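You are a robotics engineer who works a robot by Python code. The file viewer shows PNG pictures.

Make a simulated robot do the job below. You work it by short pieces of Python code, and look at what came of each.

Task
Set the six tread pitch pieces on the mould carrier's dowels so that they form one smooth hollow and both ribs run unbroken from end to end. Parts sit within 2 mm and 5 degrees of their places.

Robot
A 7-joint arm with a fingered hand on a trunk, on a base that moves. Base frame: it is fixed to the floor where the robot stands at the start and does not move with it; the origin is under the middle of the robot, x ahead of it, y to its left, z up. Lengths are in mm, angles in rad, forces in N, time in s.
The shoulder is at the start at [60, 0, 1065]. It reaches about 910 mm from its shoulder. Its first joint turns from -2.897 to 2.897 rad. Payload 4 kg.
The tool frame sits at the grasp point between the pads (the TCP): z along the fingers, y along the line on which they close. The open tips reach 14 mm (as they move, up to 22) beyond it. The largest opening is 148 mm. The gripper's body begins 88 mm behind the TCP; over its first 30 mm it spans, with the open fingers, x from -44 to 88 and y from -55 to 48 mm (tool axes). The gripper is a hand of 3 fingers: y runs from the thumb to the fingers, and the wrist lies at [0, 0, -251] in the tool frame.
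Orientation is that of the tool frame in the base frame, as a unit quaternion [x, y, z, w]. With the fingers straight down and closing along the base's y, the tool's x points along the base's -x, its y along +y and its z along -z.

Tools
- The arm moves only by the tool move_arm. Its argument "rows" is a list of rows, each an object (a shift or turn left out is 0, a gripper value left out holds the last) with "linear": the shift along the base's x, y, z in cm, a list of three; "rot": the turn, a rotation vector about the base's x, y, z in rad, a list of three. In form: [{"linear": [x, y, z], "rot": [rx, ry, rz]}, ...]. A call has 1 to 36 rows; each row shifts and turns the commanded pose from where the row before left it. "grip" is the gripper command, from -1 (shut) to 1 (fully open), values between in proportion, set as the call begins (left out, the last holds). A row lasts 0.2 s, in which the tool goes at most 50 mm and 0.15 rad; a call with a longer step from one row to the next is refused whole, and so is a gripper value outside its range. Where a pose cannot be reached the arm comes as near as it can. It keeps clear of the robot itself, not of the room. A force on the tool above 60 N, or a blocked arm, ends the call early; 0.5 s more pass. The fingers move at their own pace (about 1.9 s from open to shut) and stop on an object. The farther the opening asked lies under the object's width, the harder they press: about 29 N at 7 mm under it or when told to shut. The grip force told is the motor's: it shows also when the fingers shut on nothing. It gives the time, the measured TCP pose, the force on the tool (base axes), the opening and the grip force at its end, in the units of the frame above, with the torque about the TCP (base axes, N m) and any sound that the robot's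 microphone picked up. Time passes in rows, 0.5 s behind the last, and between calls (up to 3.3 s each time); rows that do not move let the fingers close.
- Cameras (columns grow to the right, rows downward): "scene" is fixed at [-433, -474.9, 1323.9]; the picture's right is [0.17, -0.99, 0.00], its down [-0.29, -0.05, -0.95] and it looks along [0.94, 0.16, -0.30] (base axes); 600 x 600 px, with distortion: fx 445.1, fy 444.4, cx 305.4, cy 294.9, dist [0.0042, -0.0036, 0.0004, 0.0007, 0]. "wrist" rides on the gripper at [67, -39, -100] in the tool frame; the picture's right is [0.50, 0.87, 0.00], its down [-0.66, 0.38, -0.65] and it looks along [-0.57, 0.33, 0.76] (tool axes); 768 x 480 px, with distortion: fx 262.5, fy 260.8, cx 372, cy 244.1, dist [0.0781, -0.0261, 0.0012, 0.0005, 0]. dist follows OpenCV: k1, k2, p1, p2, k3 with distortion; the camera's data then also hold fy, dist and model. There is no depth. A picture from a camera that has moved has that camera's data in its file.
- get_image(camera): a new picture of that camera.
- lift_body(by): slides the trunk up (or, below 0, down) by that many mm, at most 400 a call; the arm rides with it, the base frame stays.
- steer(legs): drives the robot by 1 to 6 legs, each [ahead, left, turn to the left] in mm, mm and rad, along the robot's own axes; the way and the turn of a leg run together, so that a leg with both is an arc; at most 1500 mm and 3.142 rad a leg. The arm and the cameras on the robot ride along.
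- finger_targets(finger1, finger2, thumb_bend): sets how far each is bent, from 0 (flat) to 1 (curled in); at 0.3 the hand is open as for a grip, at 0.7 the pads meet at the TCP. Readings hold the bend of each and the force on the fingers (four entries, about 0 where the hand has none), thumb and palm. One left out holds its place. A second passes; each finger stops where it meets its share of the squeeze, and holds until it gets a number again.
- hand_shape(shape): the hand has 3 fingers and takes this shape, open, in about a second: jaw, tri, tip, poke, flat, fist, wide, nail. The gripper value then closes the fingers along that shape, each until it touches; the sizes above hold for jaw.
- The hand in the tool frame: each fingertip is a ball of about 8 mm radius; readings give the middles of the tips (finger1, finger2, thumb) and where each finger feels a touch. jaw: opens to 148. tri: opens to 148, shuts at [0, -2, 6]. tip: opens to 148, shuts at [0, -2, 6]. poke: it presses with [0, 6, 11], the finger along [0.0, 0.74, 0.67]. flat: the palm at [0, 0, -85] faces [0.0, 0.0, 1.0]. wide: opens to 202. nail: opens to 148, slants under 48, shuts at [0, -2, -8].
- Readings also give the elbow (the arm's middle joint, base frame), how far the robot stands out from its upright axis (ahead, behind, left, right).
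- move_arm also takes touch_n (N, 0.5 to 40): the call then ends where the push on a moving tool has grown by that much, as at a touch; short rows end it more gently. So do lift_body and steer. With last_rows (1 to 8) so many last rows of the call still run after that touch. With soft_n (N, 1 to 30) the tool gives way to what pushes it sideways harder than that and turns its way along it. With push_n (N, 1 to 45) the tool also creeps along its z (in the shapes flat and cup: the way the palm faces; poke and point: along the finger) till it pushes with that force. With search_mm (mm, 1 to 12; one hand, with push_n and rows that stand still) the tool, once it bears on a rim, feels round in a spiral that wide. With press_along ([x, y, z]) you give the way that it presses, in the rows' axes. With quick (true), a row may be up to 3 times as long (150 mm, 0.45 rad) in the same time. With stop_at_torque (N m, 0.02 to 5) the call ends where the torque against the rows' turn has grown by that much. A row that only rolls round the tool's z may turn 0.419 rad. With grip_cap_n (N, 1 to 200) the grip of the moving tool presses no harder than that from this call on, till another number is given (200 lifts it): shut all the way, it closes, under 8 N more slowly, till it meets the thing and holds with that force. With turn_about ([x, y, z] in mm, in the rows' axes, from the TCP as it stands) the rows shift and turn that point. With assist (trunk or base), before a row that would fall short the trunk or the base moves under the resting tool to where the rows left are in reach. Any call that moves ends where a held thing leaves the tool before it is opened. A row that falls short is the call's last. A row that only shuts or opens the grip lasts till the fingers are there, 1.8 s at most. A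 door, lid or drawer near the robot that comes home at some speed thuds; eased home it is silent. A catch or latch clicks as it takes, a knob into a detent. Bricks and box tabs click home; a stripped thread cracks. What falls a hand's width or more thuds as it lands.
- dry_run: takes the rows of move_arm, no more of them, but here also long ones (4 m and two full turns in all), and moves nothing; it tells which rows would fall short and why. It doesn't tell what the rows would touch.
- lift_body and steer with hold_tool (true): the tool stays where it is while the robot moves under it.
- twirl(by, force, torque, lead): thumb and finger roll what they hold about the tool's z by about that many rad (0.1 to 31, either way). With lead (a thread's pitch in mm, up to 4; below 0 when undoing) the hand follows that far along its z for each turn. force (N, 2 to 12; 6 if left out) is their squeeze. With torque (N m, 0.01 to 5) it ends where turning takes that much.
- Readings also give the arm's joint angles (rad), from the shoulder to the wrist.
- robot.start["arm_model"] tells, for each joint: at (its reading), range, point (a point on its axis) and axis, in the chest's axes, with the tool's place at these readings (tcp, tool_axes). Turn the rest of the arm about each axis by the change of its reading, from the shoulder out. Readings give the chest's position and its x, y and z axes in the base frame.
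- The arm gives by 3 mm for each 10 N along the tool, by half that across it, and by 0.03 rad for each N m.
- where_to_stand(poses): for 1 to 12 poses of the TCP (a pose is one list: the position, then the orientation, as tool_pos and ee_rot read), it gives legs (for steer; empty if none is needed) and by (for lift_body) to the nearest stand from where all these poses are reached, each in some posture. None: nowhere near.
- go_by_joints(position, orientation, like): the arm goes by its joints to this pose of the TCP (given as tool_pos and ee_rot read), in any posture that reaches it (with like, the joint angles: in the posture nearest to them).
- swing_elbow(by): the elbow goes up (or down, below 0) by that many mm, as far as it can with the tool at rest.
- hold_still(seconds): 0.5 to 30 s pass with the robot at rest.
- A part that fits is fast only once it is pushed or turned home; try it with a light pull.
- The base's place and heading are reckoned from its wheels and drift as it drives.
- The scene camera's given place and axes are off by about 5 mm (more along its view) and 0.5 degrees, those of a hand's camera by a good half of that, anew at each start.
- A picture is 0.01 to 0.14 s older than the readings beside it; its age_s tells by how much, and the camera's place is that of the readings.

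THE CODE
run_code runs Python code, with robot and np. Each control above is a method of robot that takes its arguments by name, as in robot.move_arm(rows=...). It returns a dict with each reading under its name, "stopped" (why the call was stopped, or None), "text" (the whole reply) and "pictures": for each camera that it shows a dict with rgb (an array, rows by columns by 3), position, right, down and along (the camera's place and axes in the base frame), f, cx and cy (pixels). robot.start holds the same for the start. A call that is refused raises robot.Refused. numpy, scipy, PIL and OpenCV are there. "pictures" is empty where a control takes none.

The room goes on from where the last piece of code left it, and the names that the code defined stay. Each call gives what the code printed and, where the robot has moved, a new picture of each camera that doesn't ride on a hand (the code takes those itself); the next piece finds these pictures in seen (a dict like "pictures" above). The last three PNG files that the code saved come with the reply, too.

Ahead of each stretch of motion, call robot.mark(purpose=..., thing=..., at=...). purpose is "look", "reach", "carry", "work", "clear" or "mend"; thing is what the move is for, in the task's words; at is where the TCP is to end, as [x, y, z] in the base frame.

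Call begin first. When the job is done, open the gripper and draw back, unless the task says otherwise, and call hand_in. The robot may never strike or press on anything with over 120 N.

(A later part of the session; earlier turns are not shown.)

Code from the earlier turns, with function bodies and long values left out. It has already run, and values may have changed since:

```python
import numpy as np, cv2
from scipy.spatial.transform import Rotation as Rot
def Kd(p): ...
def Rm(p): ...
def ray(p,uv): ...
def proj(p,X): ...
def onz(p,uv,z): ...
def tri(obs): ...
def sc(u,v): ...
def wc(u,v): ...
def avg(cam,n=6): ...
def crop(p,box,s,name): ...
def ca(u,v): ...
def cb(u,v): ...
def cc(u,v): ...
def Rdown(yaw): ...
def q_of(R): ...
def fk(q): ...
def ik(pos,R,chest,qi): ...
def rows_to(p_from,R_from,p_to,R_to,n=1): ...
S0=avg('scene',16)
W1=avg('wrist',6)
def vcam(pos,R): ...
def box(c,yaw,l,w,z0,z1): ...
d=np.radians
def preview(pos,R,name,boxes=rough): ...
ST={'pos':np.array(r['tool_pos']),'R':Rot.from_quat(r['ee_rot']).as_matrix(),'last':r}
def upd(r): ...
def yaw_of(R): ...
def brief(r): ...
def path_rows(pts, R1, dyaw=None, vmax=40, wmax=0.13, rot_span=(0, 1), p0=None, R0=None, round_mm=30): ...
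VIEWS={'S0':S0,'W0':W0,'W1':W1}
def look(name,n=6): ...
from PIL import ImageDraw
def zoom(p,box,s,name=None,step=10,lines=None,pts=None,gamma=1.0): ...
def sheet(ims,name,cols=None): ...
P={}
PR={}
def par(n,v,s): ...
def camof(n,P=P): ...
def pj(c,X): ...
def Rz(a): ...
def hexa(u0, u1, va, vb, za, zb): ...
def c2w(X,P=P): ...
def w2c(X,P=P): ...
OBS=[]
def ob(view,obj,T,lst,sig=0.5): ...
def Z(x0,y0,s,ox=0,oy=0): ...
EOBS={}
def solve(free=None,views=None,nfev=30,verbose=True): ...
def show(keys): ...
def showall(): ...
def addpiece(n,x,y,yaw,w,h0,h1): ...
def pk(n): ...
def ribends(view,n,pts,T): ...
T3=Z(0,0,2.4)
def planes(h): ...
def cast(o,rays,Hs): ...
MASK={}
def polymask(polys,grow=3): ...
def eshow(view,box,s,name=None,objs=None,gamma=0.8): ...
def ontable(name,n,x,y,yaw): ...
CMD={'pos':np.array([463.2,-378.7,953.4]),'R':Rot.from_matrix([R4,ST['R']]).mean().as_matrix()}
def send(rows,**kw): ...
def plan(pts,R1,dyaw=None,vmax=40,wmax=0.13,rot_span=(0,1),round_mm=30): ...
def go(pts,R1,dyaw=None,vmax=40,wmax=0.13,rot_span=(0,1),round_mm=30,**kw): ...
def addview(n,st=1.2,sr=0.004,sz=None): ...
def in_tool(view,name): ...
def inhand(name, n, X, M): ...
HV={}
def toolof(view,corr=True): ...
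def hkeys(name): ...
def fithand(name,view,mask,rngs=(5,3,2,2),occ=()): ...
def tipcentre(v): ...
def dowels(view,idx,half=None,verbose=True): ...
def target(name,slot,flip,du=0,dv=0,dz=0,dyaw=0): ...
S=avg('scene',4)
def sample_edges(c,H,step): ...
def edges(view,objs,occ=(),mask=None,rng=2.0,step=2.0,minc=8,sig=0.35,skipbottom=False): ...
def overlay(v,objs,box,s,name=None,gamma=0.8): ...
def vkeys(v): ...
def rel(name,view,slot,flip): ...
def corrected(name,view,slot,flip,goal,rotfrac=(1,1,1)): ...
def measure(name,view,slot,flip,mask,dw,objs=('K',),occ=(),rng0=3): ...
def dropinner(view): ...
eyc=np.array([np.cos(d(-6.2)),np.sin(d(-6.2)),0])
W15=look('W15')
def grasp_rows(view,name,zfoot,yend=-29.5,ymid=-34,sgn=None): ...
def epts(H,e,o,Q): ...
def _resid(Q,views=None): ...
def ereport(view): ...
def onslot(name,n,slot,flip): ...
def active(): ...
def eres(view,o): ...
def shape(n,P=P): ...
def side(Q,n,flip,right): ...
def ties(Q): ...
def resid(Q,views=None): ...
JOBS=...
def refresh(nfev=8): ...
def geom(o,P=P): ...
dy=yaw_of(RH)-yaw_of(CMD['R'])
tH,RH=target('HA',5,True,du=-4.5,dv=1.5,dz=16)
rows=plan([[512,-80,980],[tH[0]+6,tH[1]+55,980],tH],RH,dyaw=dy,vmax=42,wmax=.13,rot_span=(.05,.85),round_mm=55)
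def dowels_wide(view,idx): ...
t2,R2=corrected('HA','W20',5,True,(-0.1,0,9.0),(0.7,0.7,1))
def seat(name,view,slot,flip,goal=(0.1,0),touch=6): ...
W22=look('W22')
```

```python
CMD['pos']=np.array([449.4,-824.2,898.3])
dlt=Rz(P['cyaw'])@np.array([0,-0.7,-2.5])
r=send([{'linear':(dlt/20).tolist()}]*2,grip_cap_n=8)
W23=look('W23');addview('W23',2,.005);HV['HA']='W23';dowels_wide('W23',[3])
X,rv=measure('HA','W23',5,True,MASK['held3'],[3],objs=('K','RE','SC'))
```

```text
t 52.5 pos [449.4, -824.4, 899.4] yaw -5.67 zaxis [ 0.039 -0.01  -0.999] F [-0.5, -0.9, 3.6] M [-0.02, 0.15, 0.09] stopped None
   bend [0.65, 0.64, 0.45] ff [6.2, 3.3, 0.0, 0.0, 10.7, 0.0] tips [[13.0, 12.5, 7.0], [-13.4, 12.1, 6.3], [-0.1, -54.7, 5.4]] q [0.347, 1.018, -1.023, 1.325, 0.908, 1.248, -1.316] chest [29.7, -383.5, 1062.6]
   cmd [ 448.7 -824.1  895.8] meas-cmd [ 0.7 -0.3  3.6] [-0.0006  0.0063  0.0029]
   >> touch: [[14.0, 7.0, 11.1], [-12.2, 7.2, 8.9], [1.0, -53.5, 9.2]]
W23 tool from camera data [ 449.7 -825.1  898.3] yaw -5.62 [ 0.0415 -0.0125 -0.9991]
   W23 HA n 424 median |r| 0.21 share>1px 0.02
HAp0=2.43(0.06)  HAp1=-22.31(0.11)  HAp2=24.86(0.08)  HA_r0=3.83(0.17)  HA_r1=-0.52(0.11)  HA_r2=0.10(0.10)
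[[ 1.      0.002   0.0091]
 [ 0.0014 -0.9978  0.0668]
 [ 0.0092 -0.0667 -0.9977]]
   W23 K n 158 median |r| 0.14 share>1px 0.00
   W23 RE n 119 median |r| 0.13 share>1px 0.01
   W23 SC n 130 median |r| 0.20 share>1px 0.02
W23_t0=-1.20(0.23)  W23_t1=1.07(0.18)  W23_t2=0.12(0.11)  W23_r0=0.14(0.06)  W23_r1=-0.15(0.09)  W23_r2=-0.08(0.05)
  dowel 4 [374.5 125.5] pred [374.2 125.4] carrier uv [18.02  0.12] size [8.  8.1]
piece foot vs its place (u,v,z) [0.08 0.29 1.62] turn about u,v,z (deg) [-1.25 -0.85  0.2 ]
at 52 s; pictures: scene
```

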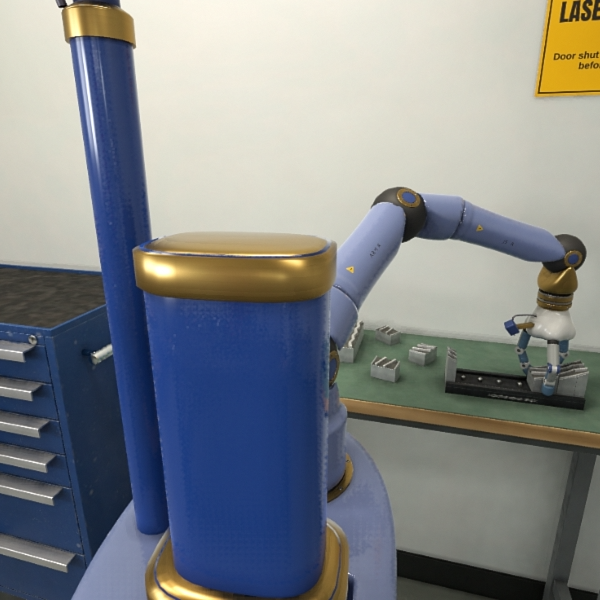

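```python
robot.mark(purpose='clear',thing='tread pitch piece',at=[453,-824,950])
r=send([{'linear':[0,0,0.22]}])
r=upd(robot.finger_targets(finger1=0.56,finger2=0.56,thumb_bend=0.35));brief(r);print(r.get('touch'),[l for l in r['text'].split('\n') if 'sound' in l or 'heard' in l])
W24=look('W24');addview('W24',2,.005);dowels_wide('W24',[3])
onslot('SA','A',5,True)
MASK['rel2']=MASK['held3']|MASK['pre3']|MASK['rel']
def placed(view,objs,new,mask,dw):
    for rg in(3,2,2):
        edges(view,objs,mask=mask,rng=rg);dropinner(view);solve(free=vkeys(view)+[n+k for n in new for k in('u','v','z','yaw')],views=[view],verbose=False)
    ereport(view)
    for n in new: show([n+k for k in('u','v','z','yaw')])
placed('W24',['K','RE','SC','SA'],['SA'],MASK['rel2'],[3])
zoom(W24,(170,60,520,380),4,'a.png',gamma=.8)
```

```text
t 52.8 pos [449.4, -824.5, 899.5] yaw -5.67 zaxis [ 0.042 -0.011 -0.999] F [-1.0, 0.4, -0.1] M [0.04, 0.02, 0.03] stopped None
   bend [0.65, 0.64, 0.45] ff [4.8, 3.0, 0.0, 0.1, 8.2, 0.0] tips [[13.0, 12.5, 7.0], [-13.4, 12.1, 6.3], [-0.1, -54.7, 5.4]] q [0.347, 1.018, -1.023, 1.323, 0.906, 1.25, -1.316] chest [29.9, -383.6, 1062.4]
   cmd [ 448.7 -824.1  898. ] meas-cmd [ 0.7 -0.4  1.5] [-0.0008  0.0034  0.0029]
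   >> touch: [[13.5, 7.6, 9.3], [-13.0, 5.8, 7.1], [0.1, -51.4, 7.3]]
t 54.1 pos [449.7, -824.4, 899.0] yaw -5.67 zaxis [ 0.043 -0.009 -0.999] F [1.4, -0.2, 0.6] M [0.01, -0.02, 0.0] stopped None
   bend [0.61, 0.61, 0.4] ff [0.2, 0.1, 0.0, 0.0, 0.0, 0.1] tips [[21.5, 13.1, 5.5], [-21.4, 13.3, 5.4], [0.3, -68.1, 6.6]] q [0.347, 1.016, -1.021, 1.325, 0.908, 1.246, -1.316] chest [29.9, -383.7, 1062.5]
None []
W24 tool from camera data [ 450.1 -825.1  897.9] yaw -5.66 [ 0.0432 -0.0111 -0.999 ]
   W24 K n 148 median |r| 0.15 share>1px 0.00
   W24 RE n 118 median |r| 0.15 share>1px 0.02
   W24 SC n 102 median |r| 0.18 share>1px 0.00
   W24 SA n 336 median |r| 0.15 share>1px 0.01
SAu=-0.14(0.12)  SAv=-0.23(0.04)  SAz=0.15(0.11)  SAyaw=0.28(0.07)
at 54 s; pictures: scene, a.png
```

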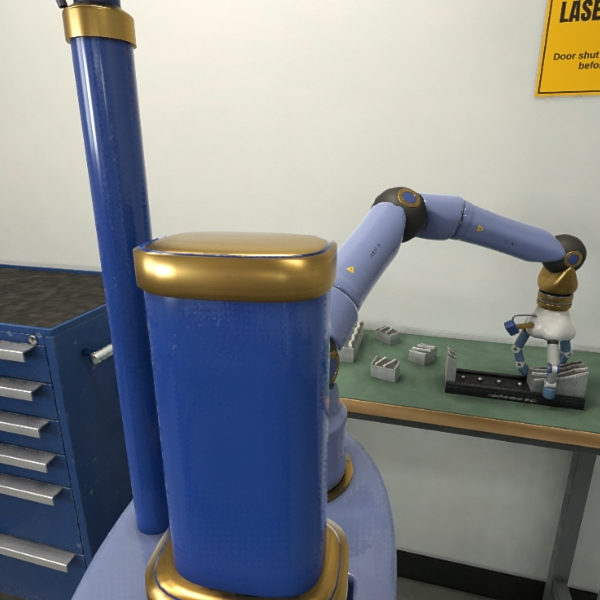

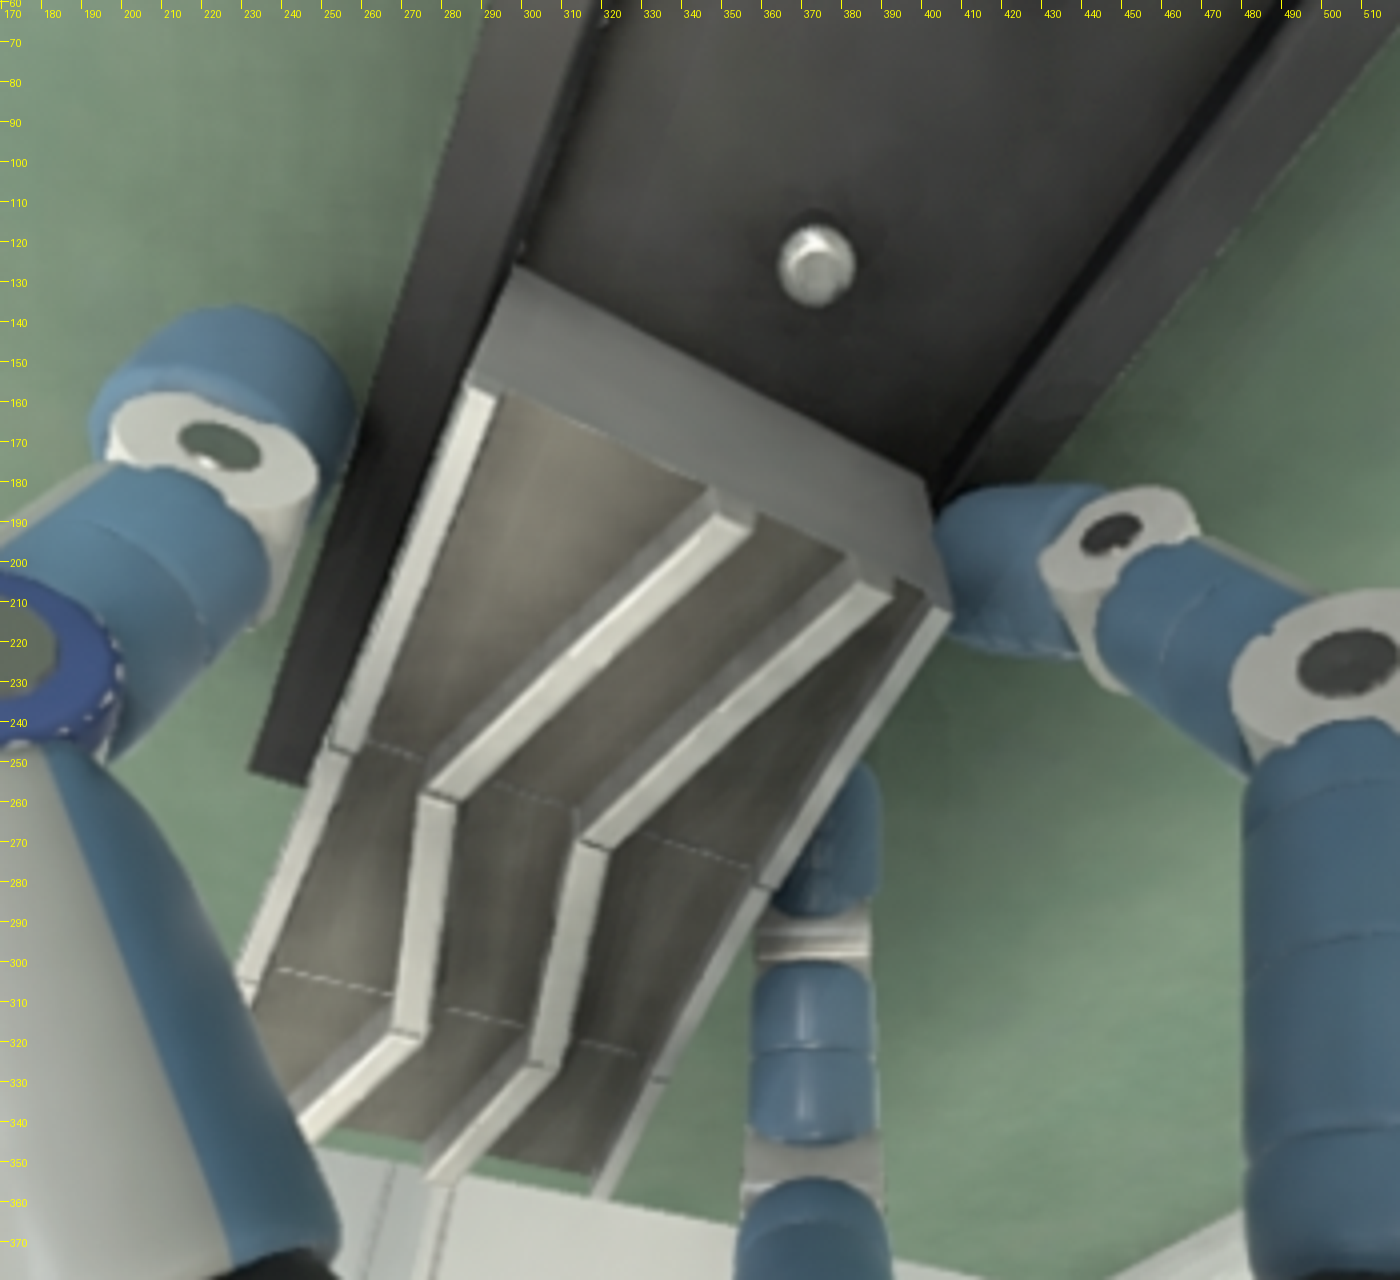

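```python
S2=avg('scene',10);VIEWS['S2']=S2;S2['like']='S0'
def tipsover(sv,wv,box,s,objs):
    im=overlay(sv,objs,box,s,None);D_=ImageDraw.Draw(im);c=camof(sv);t,R=toolof(wv)
    for tip in VIEWS[wv]['tips']:
        X=t+R@tip;u,v=pj(c,X)[0];rr=8*c['f']/((X-c['position'])@c['along'])*s;x,y=(u-box[0]+.5)*s,(v-box[1]+.5)*s;D_.ellipse([x-rr,y-rr,x+rr,y+rr],outline=(255,255,0))
    X=camof(wv)['position'];u,v=pj(c,X)[0];x,y=(u-box[0]+.5)*s,(v-box[1]+.5)*s;D_.ellipse([x-4,y-4,x+4,y+4],outline=(0,255,0))
    return im
VIEWS['S9']=S;S['like']='S0'
sheet([tipsover('S2','W24',(495,305,595,415),9,['K','RE','SC','SA']),tipsover('S9','W9',(505,300,600,415),9,['K','RE'])],'a.png')
def tipsw(wv,box,s,he2):
    old=P['he2'];P['he2']=he2;im=zoom(VIEWS[wv],box,s);D_=ImageDraw.Draw(im);c=camof(wv);t,R=toolof(wv)
    for tip in VIEWS[wv]['tips']:
        X=t+R@tip;v=X-c['position'];n=v/np.linalg.norm(v);a=np.cross(n,[0,0,1.]);a/=np.linalg.norm(a);b=np.cross(n,a);th=np.linspace(0,2*np.pi,40)[:,None]
        uv=pj(c,X+8*(a*np.cos(th)+b*np.sin(th)));D_.line([((u-box[0]+.5)*s,(v-box[1]+.5)*s) for u,v in uv],fill=(255,255,0))
    P['he2']=old;return im
sheet([tipsw(w,(140,100,600,340),2,h) for w in('W3','W15') for h in(-1.6,-8)],'b.png',2)
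```

```text
at 54 s; pictures: a.png, b.png
```

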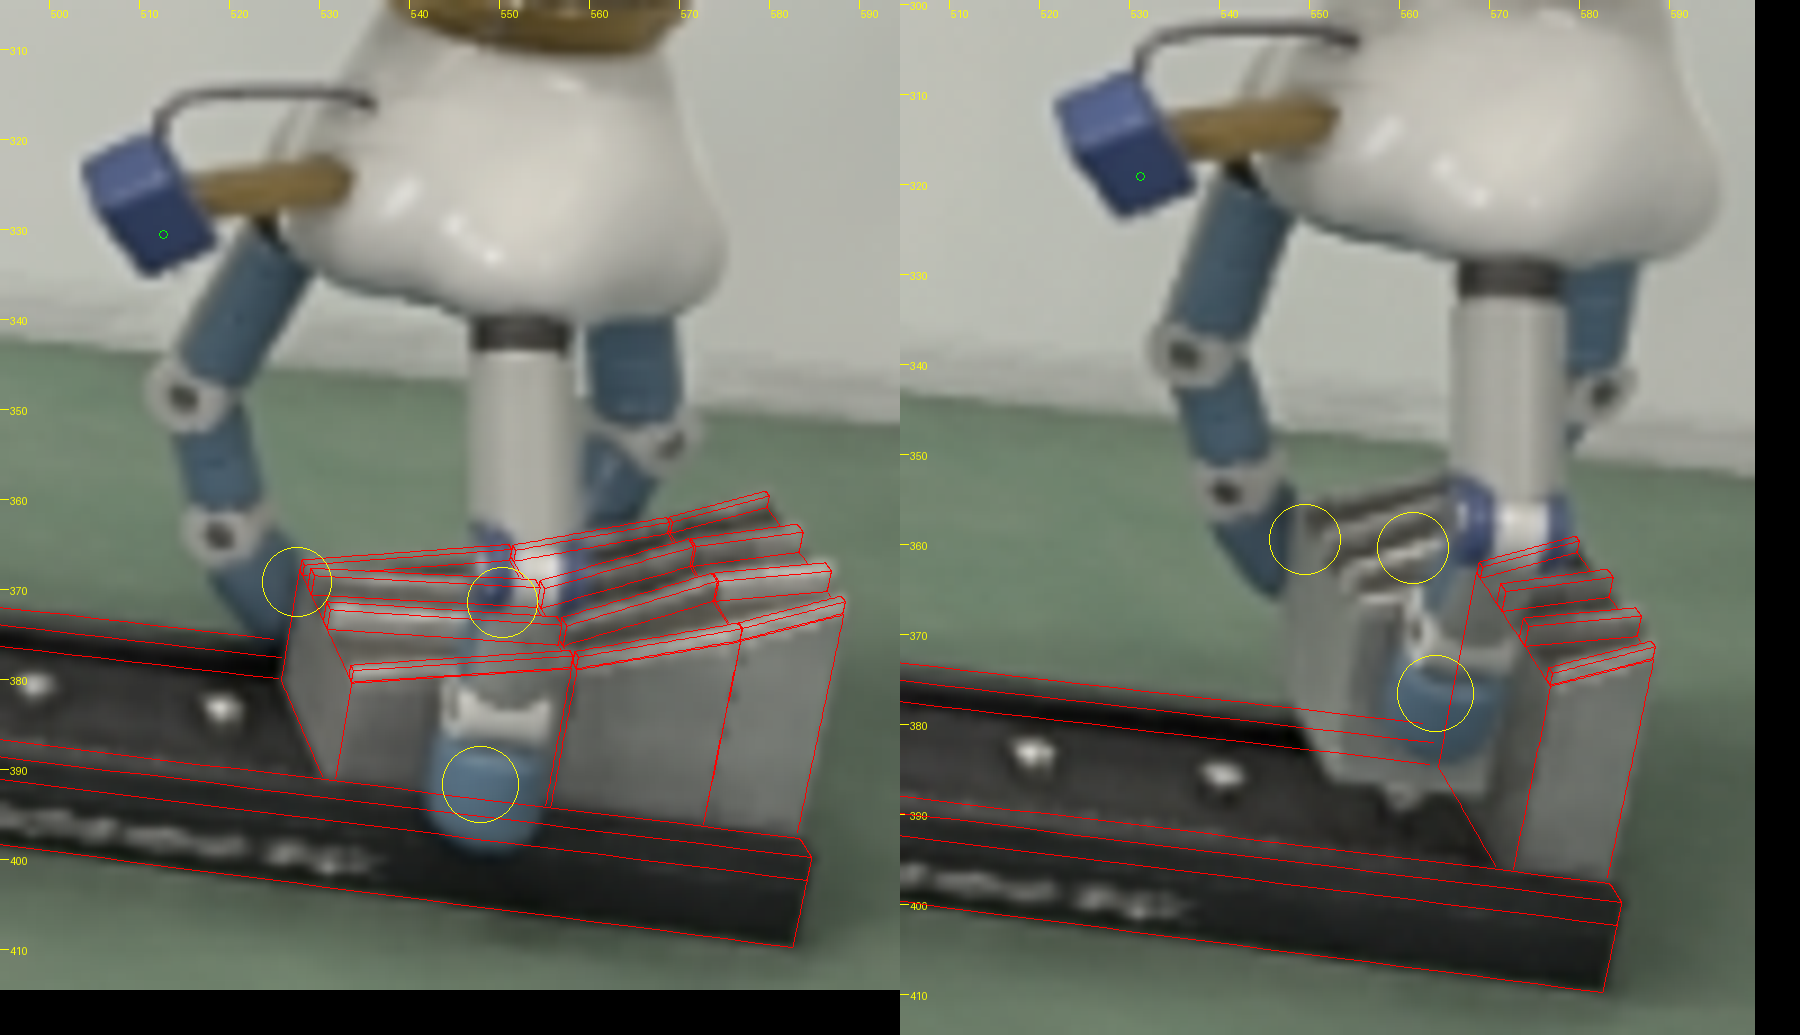

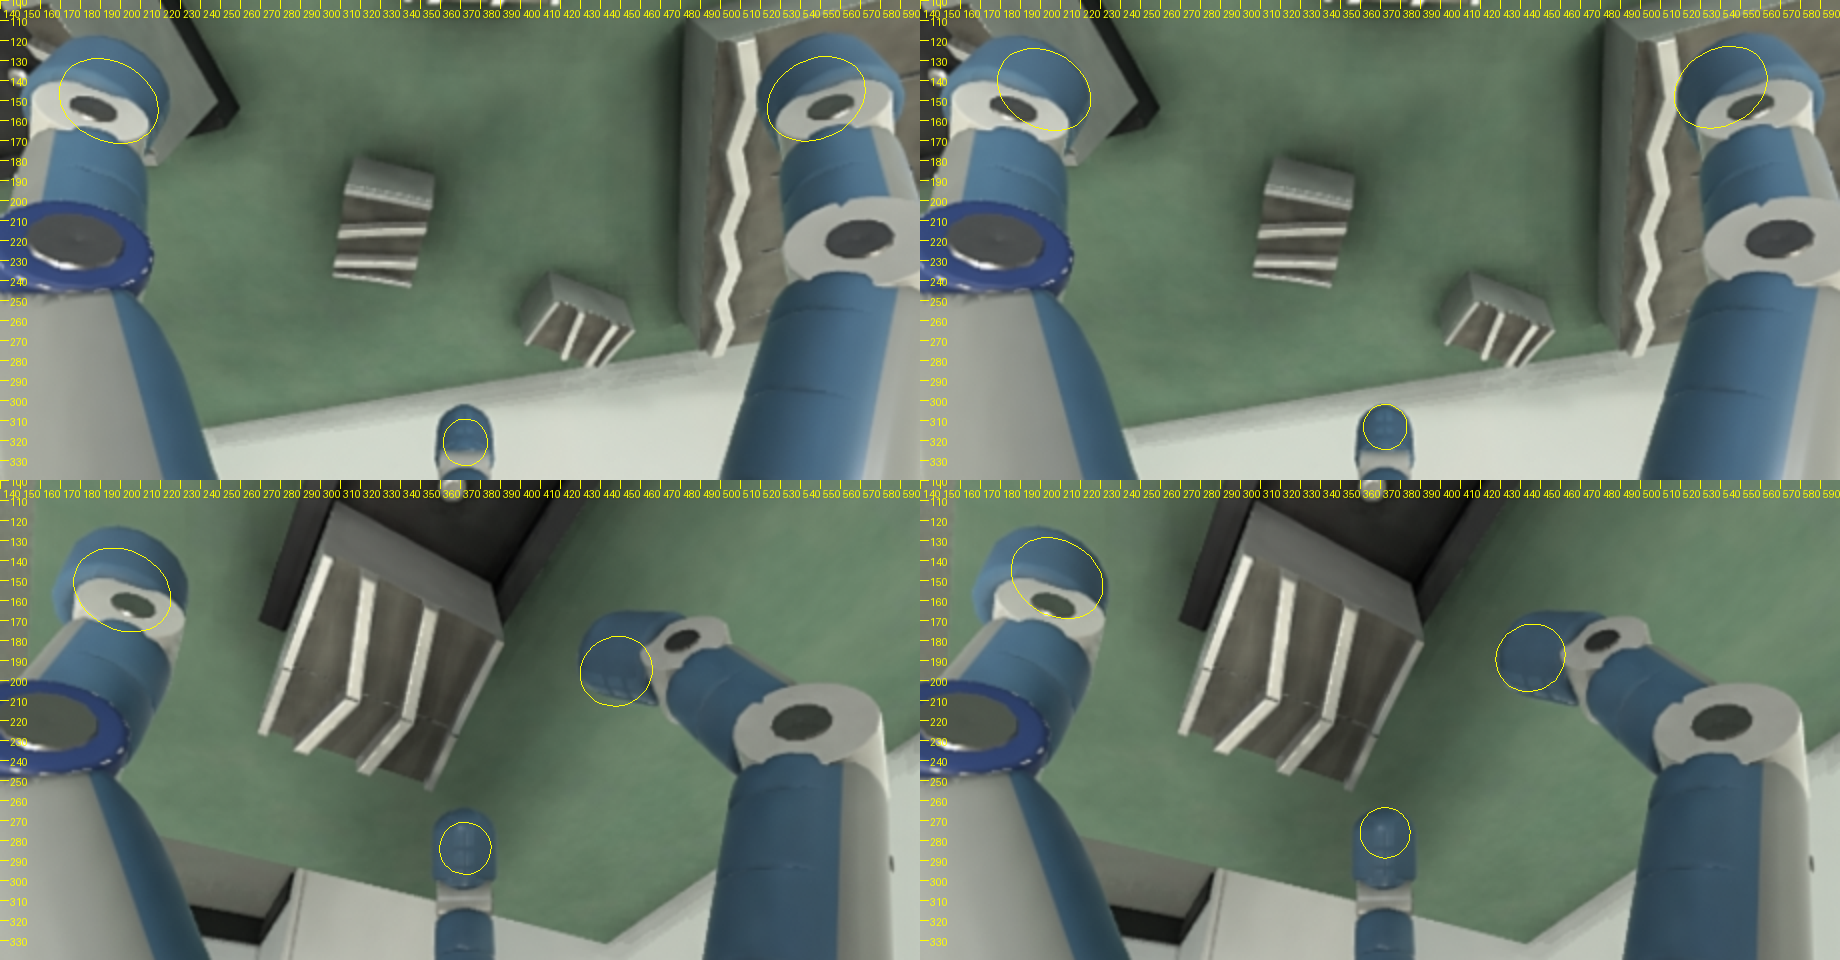

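```python
dz=-8-P['he2'];P['he2']=-8;PR['he2']=(-8,0.3);P['zt']-=dz;P['S0_t2']-=dz
for k in P:
    if k.startswith('H') and k.endswith('p2'): P[k]+=dz;PR[k]=(PR[k][0]+dz,5)
JOBS['W24']=(['K','RE','SC','SA'],'rel2',[]);PR['SAz']=(0,0.1)
for v in('W20','W21','W22','W23'):
    for k in[k for k in EOBS if k[0]==v]: del EOBS[k]
    OBS[:]=[o for o in OBS if o[0]!=v]
refresh();show(['zt','cx','cy','cyaw','hf','he0','he1','he2','SAu','SAv','SAyaw','SCu','SCv','SCyaw']);show(pk('F'))
sheet([zoom(S0,(170,480,600,600),4,gamma=.6,step=20),zoom(W1,(150,60,480,260),4,gamma=.6,step=20)],'a.png',1)
zoom(W15,(180,260,560,400),4,'b.png',step=20)
```

```text
rms 0.53 n 6196
zt=860.76(0.55)  cx=433.30(0.63)  cy=-762.80(0.57)  cyaw=-96.07(0.09)  hf=16.16(0.23)  he0=5.62(0.55)  he1=-2.95(0.40)  he2=-8.00(0.30)  SAu=-0.10(0.17)  SAv=-0.23(0.05)  SAyaw=0.40(0.09)  SCu=0.13(0.22)  SCv=-0.31(0.04)  SCyaw=0.46(0.12)
Fx=663.71(0.76)  Fy=-521.60(0.58)  Fyaw=-45.35(0.31)  Fw=35.41(0.08)  Fh0=25.95(0.19)  Fh1=28.24(0.19)  Fa0=-10.13(0.21)  Fa1=-0.09(0.15)  Fb0=13.07(0.20)  Fb1=16.90(0.15)
at 54 s; pictures: a.png, b.png
```

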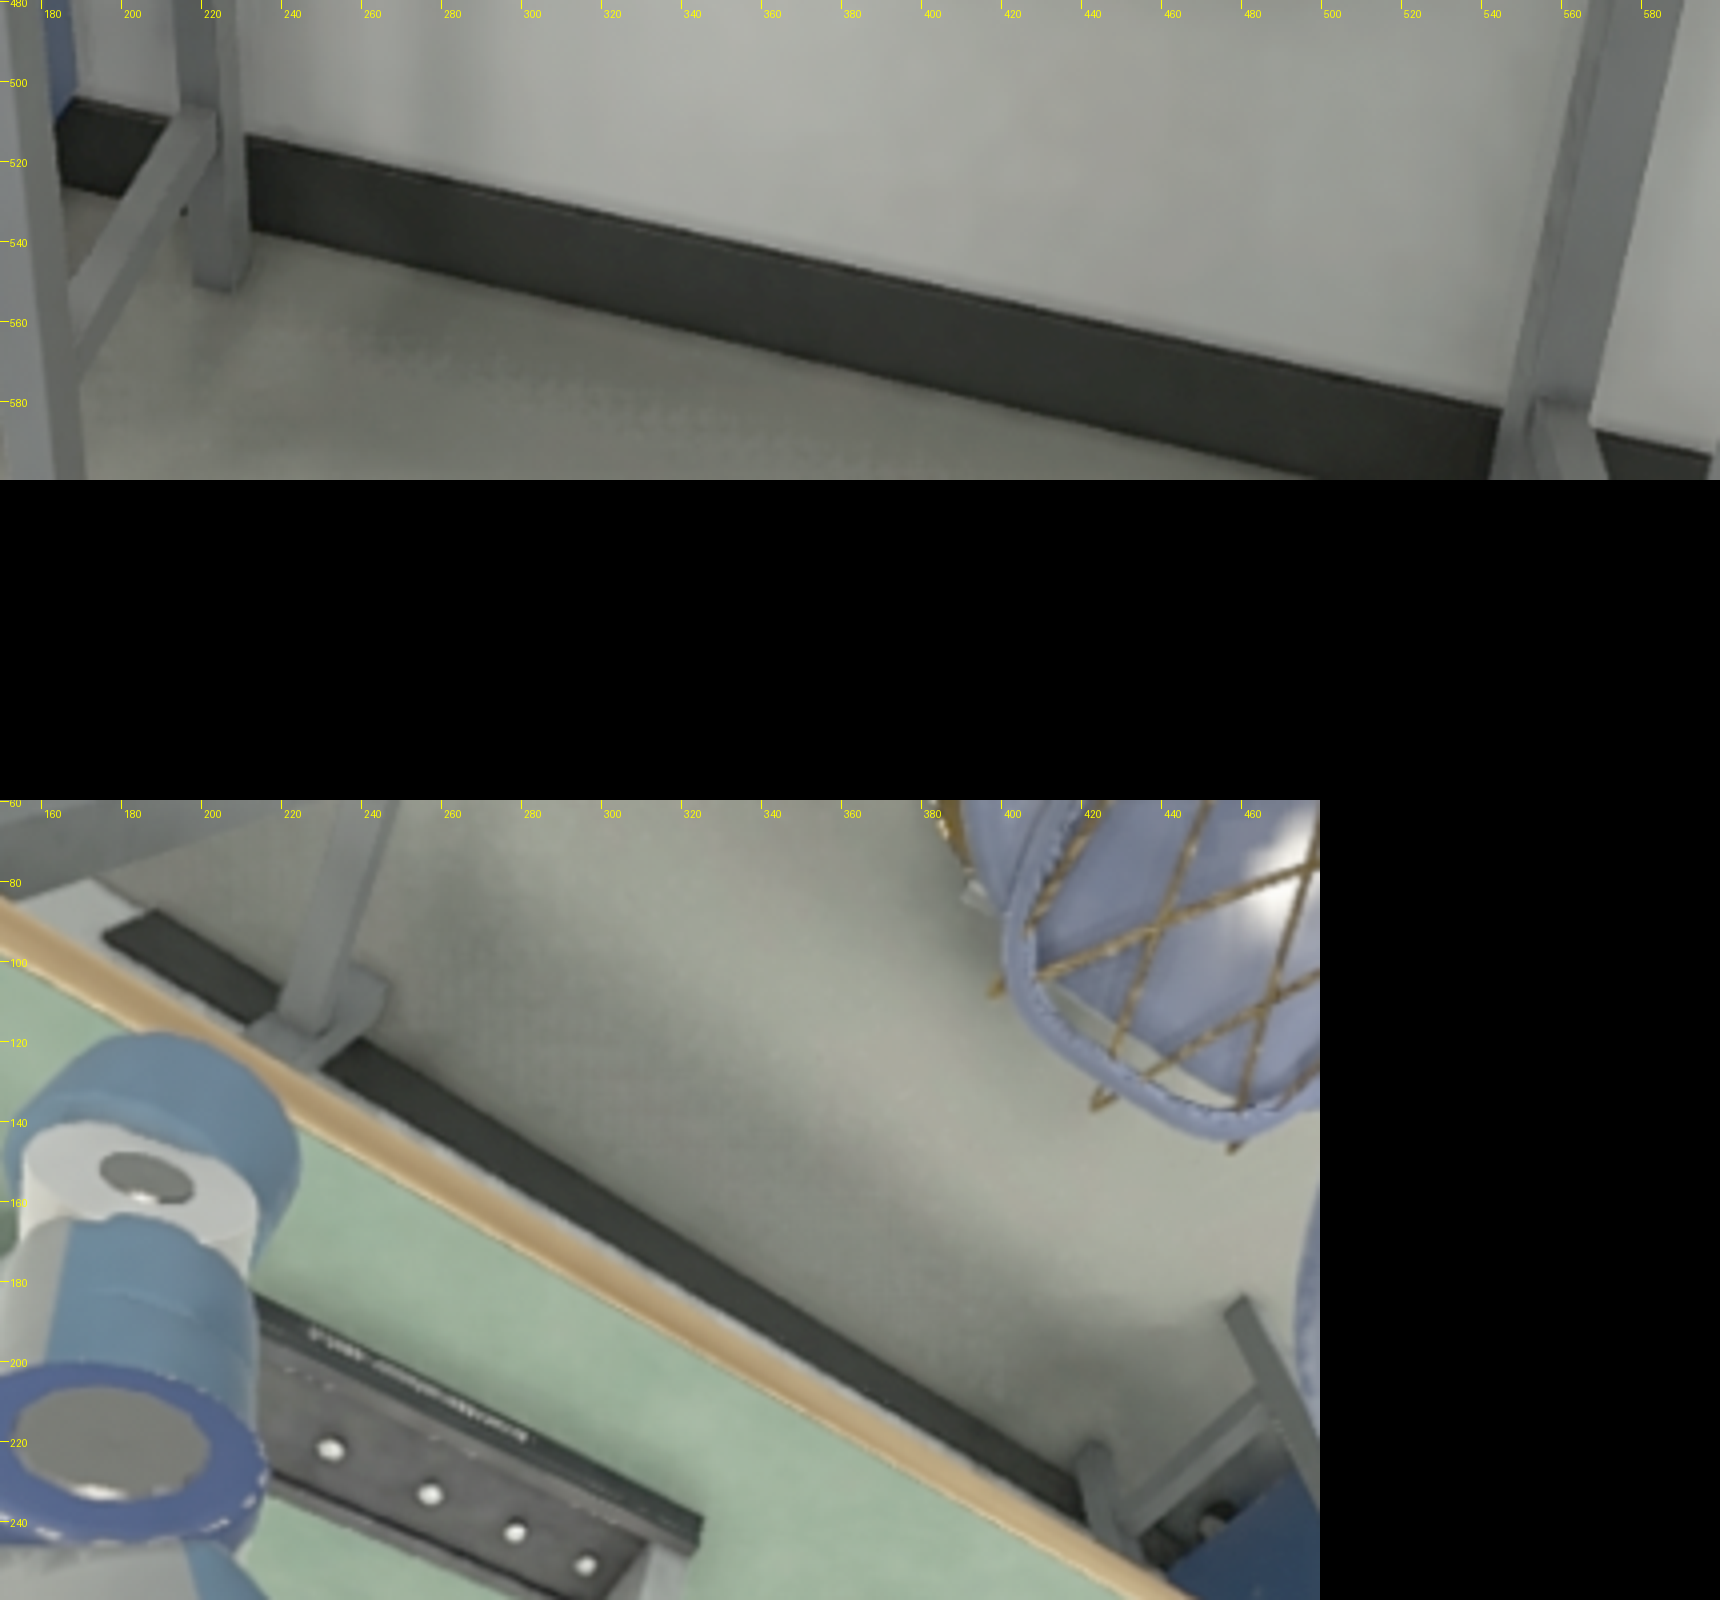

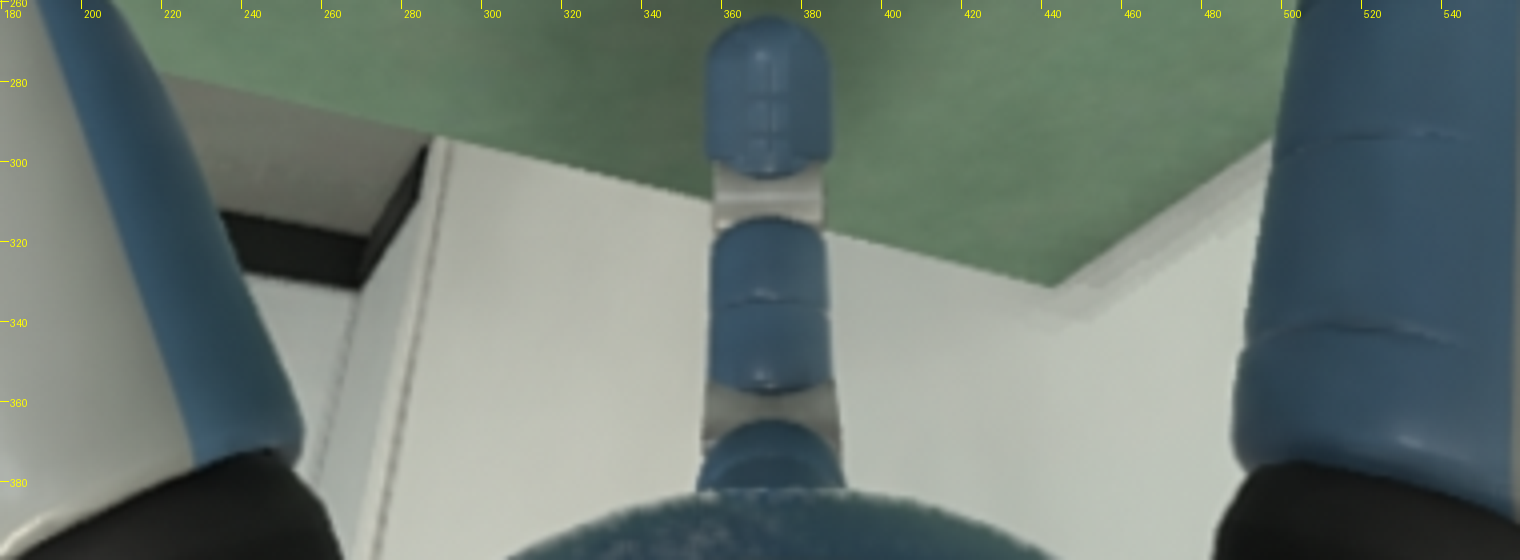

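```python
nW=np.array([np.cos(d(-6.3)),np.sin(d(-6.3)),0])
A_=onz(camof('S0'),[Z(170,480,4)(*x) for x in[(252,229),(700,334),(1300,474)]],0);print(A_.round(0),(A_@nW).round(0))
B_=onz(camof('W1'),[Z(150,60,4,0,800)(*x) for x in[(157,908),(365,1038),(700,1252),(1075,1475)]],0);print(B_.round(0),(B_@nW).round(0))
C_=onz(camof('W3'),[T3(585,752),T3(900,697),T3(1170,659),T3(1480,616),T3(1840,562)],P['zt']);print('table back edge',C_.round(0),(C_@nW).round(0))
yawF=P['Fyaw']+np.pi/2;eyF=np.array([np.cos(yawF),np.sin(yawF),0]);cF=np.array([P['Fx'],P['Fy'],P['zt']]);print('TCP along wall normal',(cF+30*eyF)@nW,(cF+34*eyF)@nW)
# outline of the hand from the scene picture: widths at palm and wrist
for nm,a,b,dep in(('palm',395,857,None),('cuff',450,767,None),('wrist ball',0,0,None)):
    if b: print(nm,(b-a)/7*600/445)
zoom(S0,(185,70,290,260),6,'a.png')
```

```text
[[ 784.  -18.    0.]
 [ 741. -427.    0.]
 [ 691. -900.    0.]] [782. 783. 786.]
[[  661. -1218.     0.]
 [  682. -1022.     0.]
 [  731.  -620.     0.]
 [  785.    -4.     0.]] [791. 790. 794. 781.]
table back edge [[ 694. -821.  861.]
 [ 714. -608.  861.]
 [ 734. -451.  861.]
 [ 752. -301.  861.]
 [ 769. -147.  861.]] [780. 777. 779. 780. 781.]
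TCP along wall normal 735.8399553512928 738.3598457635927
palm 88.98876404494382
cuff 61.05939004815409
at 54 s; pictures: a.png
```

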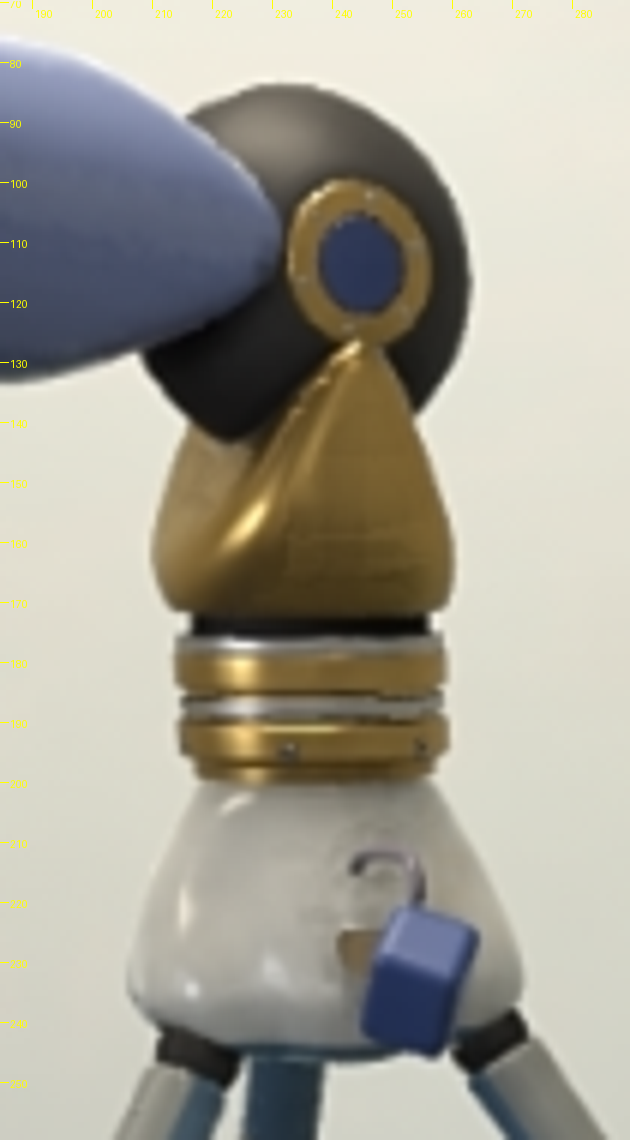

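```python
TW=Z(150,60,4,0,800)
X=onz(camof('W1'),[TW(92,880),TW(143,911)],0);print('wall foot',X.round(0),(X@nW).round(0))
def bearing(v,uvs):
    c=camof(v);r_=ray(c,uvs);print(v,c['position'].round(0),np.degrees(np.arctan2(r_[:,1],r_[:,0])).round(2));return c['position'][:2],np.arctan2(r_[:,1],r_[:,0]).mean()
T15=Z(180,260,4)
b1=bearing('W15',[T15(449,143),T15(413,350),T15(378,555)]);b1b=bearing('W15',[T15(435,138),T15(397,350),T15(360,555)])
b2=bearing('W1',[TW(92,880),TW(20,902)])
for b in(b1,b1b):
    A=np.array([[np.cos(b[1]),-np.cos(b2[1])],[np.sin(b[1]),-np.sin(b2[1])]]);s=np.linalg.solve(A,b2[0]-b[0]);X=b[0]+s[0]*A[:,0];print(X.round(0),X@nW[:2])
# spare segment: corners from W3, W4, W5
T4=Z(230,0,4)
print('seg near-right top',tri([(camof('W3'),T3(1197,289)),(camof('S0'),cb(533,383))]))
print('seg near-left top',tri([(camof('W3'),T3(1598,186)),(camof('W4'),T4(990,735)),(camof('S0'),cb(108,343))]))
print('seg near-right foot',onz(camof('W3'),[T3(1160,262),T3(1154,450),T3(1150,615)],P['zt']).round(0),onz(camof('W4'),[T4(572,945),T4(932,648)],P['zt']).round(0))
# finger1 joints at bend .68 from W5
t5,R5=toolof('W5');c=camof('W5');o=R5.T@(c['position']-t5);tn=np.array([.5,-.866,0]);rn=np.array([.866,.5,0])
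for nm,uv,hw in(('DIP',(418,204),8.5),('PIP',(472,233),10)):
    r_=R5.T@ray(c,[uv])[0];X=o+r_*(hw-o@tn)/(r_@tn);print(nm,'r',X@rn,'z',X[2])
tn2=np.array([1,0,0.]);rn2=np.array([0,-1,0.])
for nm,uv,hw in(('thumb DIP',(210.5,165),8.5),('thumb PIP',(156,220),10.5)):
    r_=R5.T@ray(c,[uv])[0];X=o+r_*(hw-o@tn2)/(r_@tn2);print(nm,'r',X@rn2,'z',X[2])
```

```text
wall foot [[  667. -1273.     0.]
 [  671. -1230.     0.]] [803. 802.]
W15 [ 399. -779. 1054.] [-83.29 -83.13 -82.96]
W15 [ 399. -779. 1054.] [-84.16 -83.92 -83.74]
W1 [ 104. -715. 1227.] [-44.76 -44.88]
[  431. -1040.] 542.4611901014133
[  427. -1036.] 537.833694226157
seg near-right top (array([ 514.877145  , -439.67414562,  897.66524828]), [array([ 0.8, -0.1]), array([0.2, 0.1])])
seg near-left top (array([ 525.89115192, -337.07985351,  896.2669097 ]), [array([-1.5, -0.3]), array([-0.2,  0.8]), array([-0.4, -0.2])])
seg near-right foot [[ 516. -440.  861.]
 [ 592. -448.  861.]
 [ 694. -459.  861.]] [[ 514. -439.  861.]
 [ 525. -337.  861.]]
DIP r 28.58284100634637 z -9.311529706066622
PIP r 43.37758176291702 z -40.89853101160405
thumb DIP r 70.63595769861247 z -16.85218988084428
thumb PIP r 68.89967307137788 z -51.62362520572339
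at 54 s; pictures: none, as the robot has not moved
```

```python
def Ry(a): return Rot.from_rotvec([0,a,0]).as_matrix()
def grip_pose(name,yaw,rho,y,h):
    # tool pose with the tips' mid level (0,y,6) at height h over the piece's centre
    R=Rdown(yaw)@Ry(rho);return np.array([P[name+'x'],P[name+'y'],P['zt']+h])-R@np.array([0,y,6.]),R
CMD['pos']=np.array([449.6,-824.4,898.3]);CMD['R']=Rot.from_rotvec([0,-0.002,0]).as_matrix()@ST['R']
p0=CMD['pos'].copy()
rows1=plan([p0+1.5*eyc+[0,0,3],p0+2*eyc+[0,0,45]],CMD['R'],vmax=18,round_mm=2)
yawF=P['Fyaw']-np.pi/2;tF,RF=grip_pose('F',yawF,d(8),-33,62);print(tF)
pe=p0+10*np.sum([w['linear'] for w in rows1],0)
ptsF=[[470,-795,975],[590,-600,972],tF];dyF=yawF-yaw_of(CMD['R'])
rows2=path_rows(ptsF,RF,dyaw=dyF,vmax=40,wmax=.14,rot_span=(.05,.9),p0=pe,R0=CMD['R'],round_mm=45)
def sweep(rows,p,R):
    out=[]
    for w in rows:
        p=p+10*np.array(w['linear']);R=Rot.from_rotvec(w['rot']).as_matrix()@R;cam=p+R@[73,-42.6,-108]
        out.append(np.r_[p,np.degrees(yaw_of(R)),800-(cam@nW+16),(p+R@[0,-80,6])])
    return np.array(out).round(0)
print(sweep(rows2,pe,CMD['R']));print(robot.dry_run(rows=rows1+rows2)['text'])
```

```text
[ 639.64875732 -544.19885002  928.70137566]
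[[ 454. -820.  948.   -6.  291.  375. -812.  939.]
 [ 458. -814.  954.   -6.  288.  379. -806.  945.]
 [ 462. -807.  961.  -10.  279.  384. -794.  952.]
 [ 468. -799.  967.  -15.  267.  391. -778.  958.]
 [ 474. -788.  971.  -21.  254.  400. -760.  962.]
 [ 482. -775.  974.  -27.  239.  411. -740.  964.]
 [ 490. -762.  974.  -33.  223.  424. -718.  965.]
 [ 499. -748.  974.  -40.  206.  438. -697.  966.]
 [ 508. -734.  974.  -48.  188.  454. -675.  966.]
 [ 517. -719.  974.  -55.  171.  471. -653.  966.]
 [ 526. -704.  974.  -63.  153.  490. -633.  966.]
 [ 536. -688.  973.  -70.  137.  509. -613.  966.]
 [ 545. -673.  973.  -78.  121.  529. -594.  966.]
 [ 555. -657.  973.  -86.  106.  550. -578.  965.]
 [ 564. -642.  973.  -94.   92.  570. -562.  965.]
 [ 573. -627.  972. -101.   80.  589. -549.  965.]
 [ 583. -613.  970. -108.   69.  609. -537.  963.]
 [ 592. -600.  966. -115.   59.  627. -528.  959.]
 [ 601. -589.  961. -122.   50.  644. -521.  954.]
 [ 609. -578.  955. -128.   43.  659. -516.  949.]
 [ 617. -570.  948. -134.   37.  673. -512.  942.]
 [ 624. -562.  942. -135.   31.  682. -506.  936.]
 [ 630. -555.  937. -135.   25.  688. -499.  931.]
 [ 635. -549.  932. -135.   21.  693. -493.  926.]
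 [ 640. -544.  929. -135.   17.  697. -489.  923.]]
every row is in reach
fingertips at the last pose, as now bent (base frame): [[645.0, -569.0, 927.0], [615.0, -539.0, 920.0], [688.0, -497.0, 924.0]]
at 54 s; pictures: scene
```

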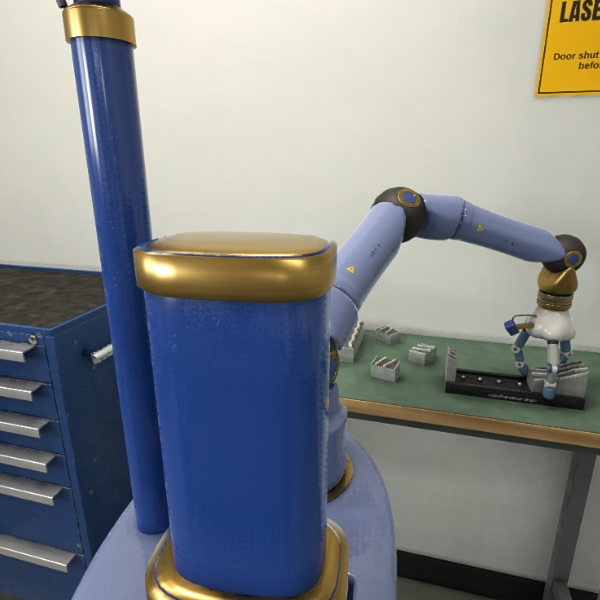

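```python
robot.mark(purpose='clear',thing='tread pitch piece',at=pe.round(0).tolist())
r=send(rows1,grip_cap_n=16)
robot.mark(purpose='reach',thing='tread pitch piece',at=grip_pose('F',yawF,d(8),-29.5,20)[0].round(0).tolist())
r=send(rows2)
r=upd(robot.finger_targets(finger1=0.675,finger2=0.675));brief(r)
W25=look('W25');addview('W25',2,.005)
overlay('W25',['F','D','E'],(0,0,768,480),2,'a.png')
```

```text
t 55.3 pos [451.8, -823.9, 943.2] yaw -5.67 zaxis [ 0.043 -0.009 -0.999] F [0.2, 0.2, 0.2] M [0.01, 0.01, 0.03] stopped None
   bend [0.56, 0.56, 0.36] ff [0.0, 0.0, 0.0, 0.1, 0.1, 0.1] tips [[28.8, 16.9, 5.1], [-28.5, 17.1, 5.5], [0.2, -77.2, 5.7]] q [0.351, 0.96, -1.042, 1.267, 0.852, 1.328, -1.272] chest [29.9, -383.7, 1062.4]
   cmd [ 451.6 -824.6  943.3] meas-cmd [ 0.2  0.7 -0.1] [-0.     0.002 -0.   ]
t 60.7 pos [637.8, -545.1, 929.7] yaw -135.42 zaxis [ 0.099 -0.1   -0.99 ] F [-0.4, 0.9, -0.2] M [0.0, 0.02, 0.02] stopped None
   bend [0.56, 0.56, 0.36] ff [0.0, 0.0, 0.0, 0.0, 0.0, 0.0] tips [[28.8, 16.9, 5.1], [-28.5, 17.1, 5.5], [0.2, -77.2, 5.7]] q [-0.445, 1.182, -1.424, 1.401, 1.182, 1.361, 1.443] chest [29.9, -383.6, 1061.9]
   cmd [ 639.6 -544.2  928.7] meas-cmd [-1.8 -0.9  1. ] [-0.0007 -0.0012 -0.0012]
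t 61.8 pos [637.9, -545.0, 929.5] yaw -135.40 zaxis [ 0.101 -0.099 -0.99 ] F [0.2, 1.4, 0.7] M [-0.01, 0.0, 0.0] stopped None
   bend [0.65, 0.66, 0.36] ff [0.0, 0.0, 0.0, 0.0, 0.1, 0.1] tips [[14.0, 7.8, 7.1], [-13.2, 8.0, 6.9], [0.2, -77.2, 5.7]] q [-0.445, 1.182, -1.422, 1.401, 1.182, 1.361, 1.443] chest [30.0, -383.5, 1061.9]
W25 tool from camera data [ 638.6 -544.2  928.6] yaw -135.43 [ 0.0983 -0.0976 -0.9904]
at 62 s; pictures: scene, a.png
```

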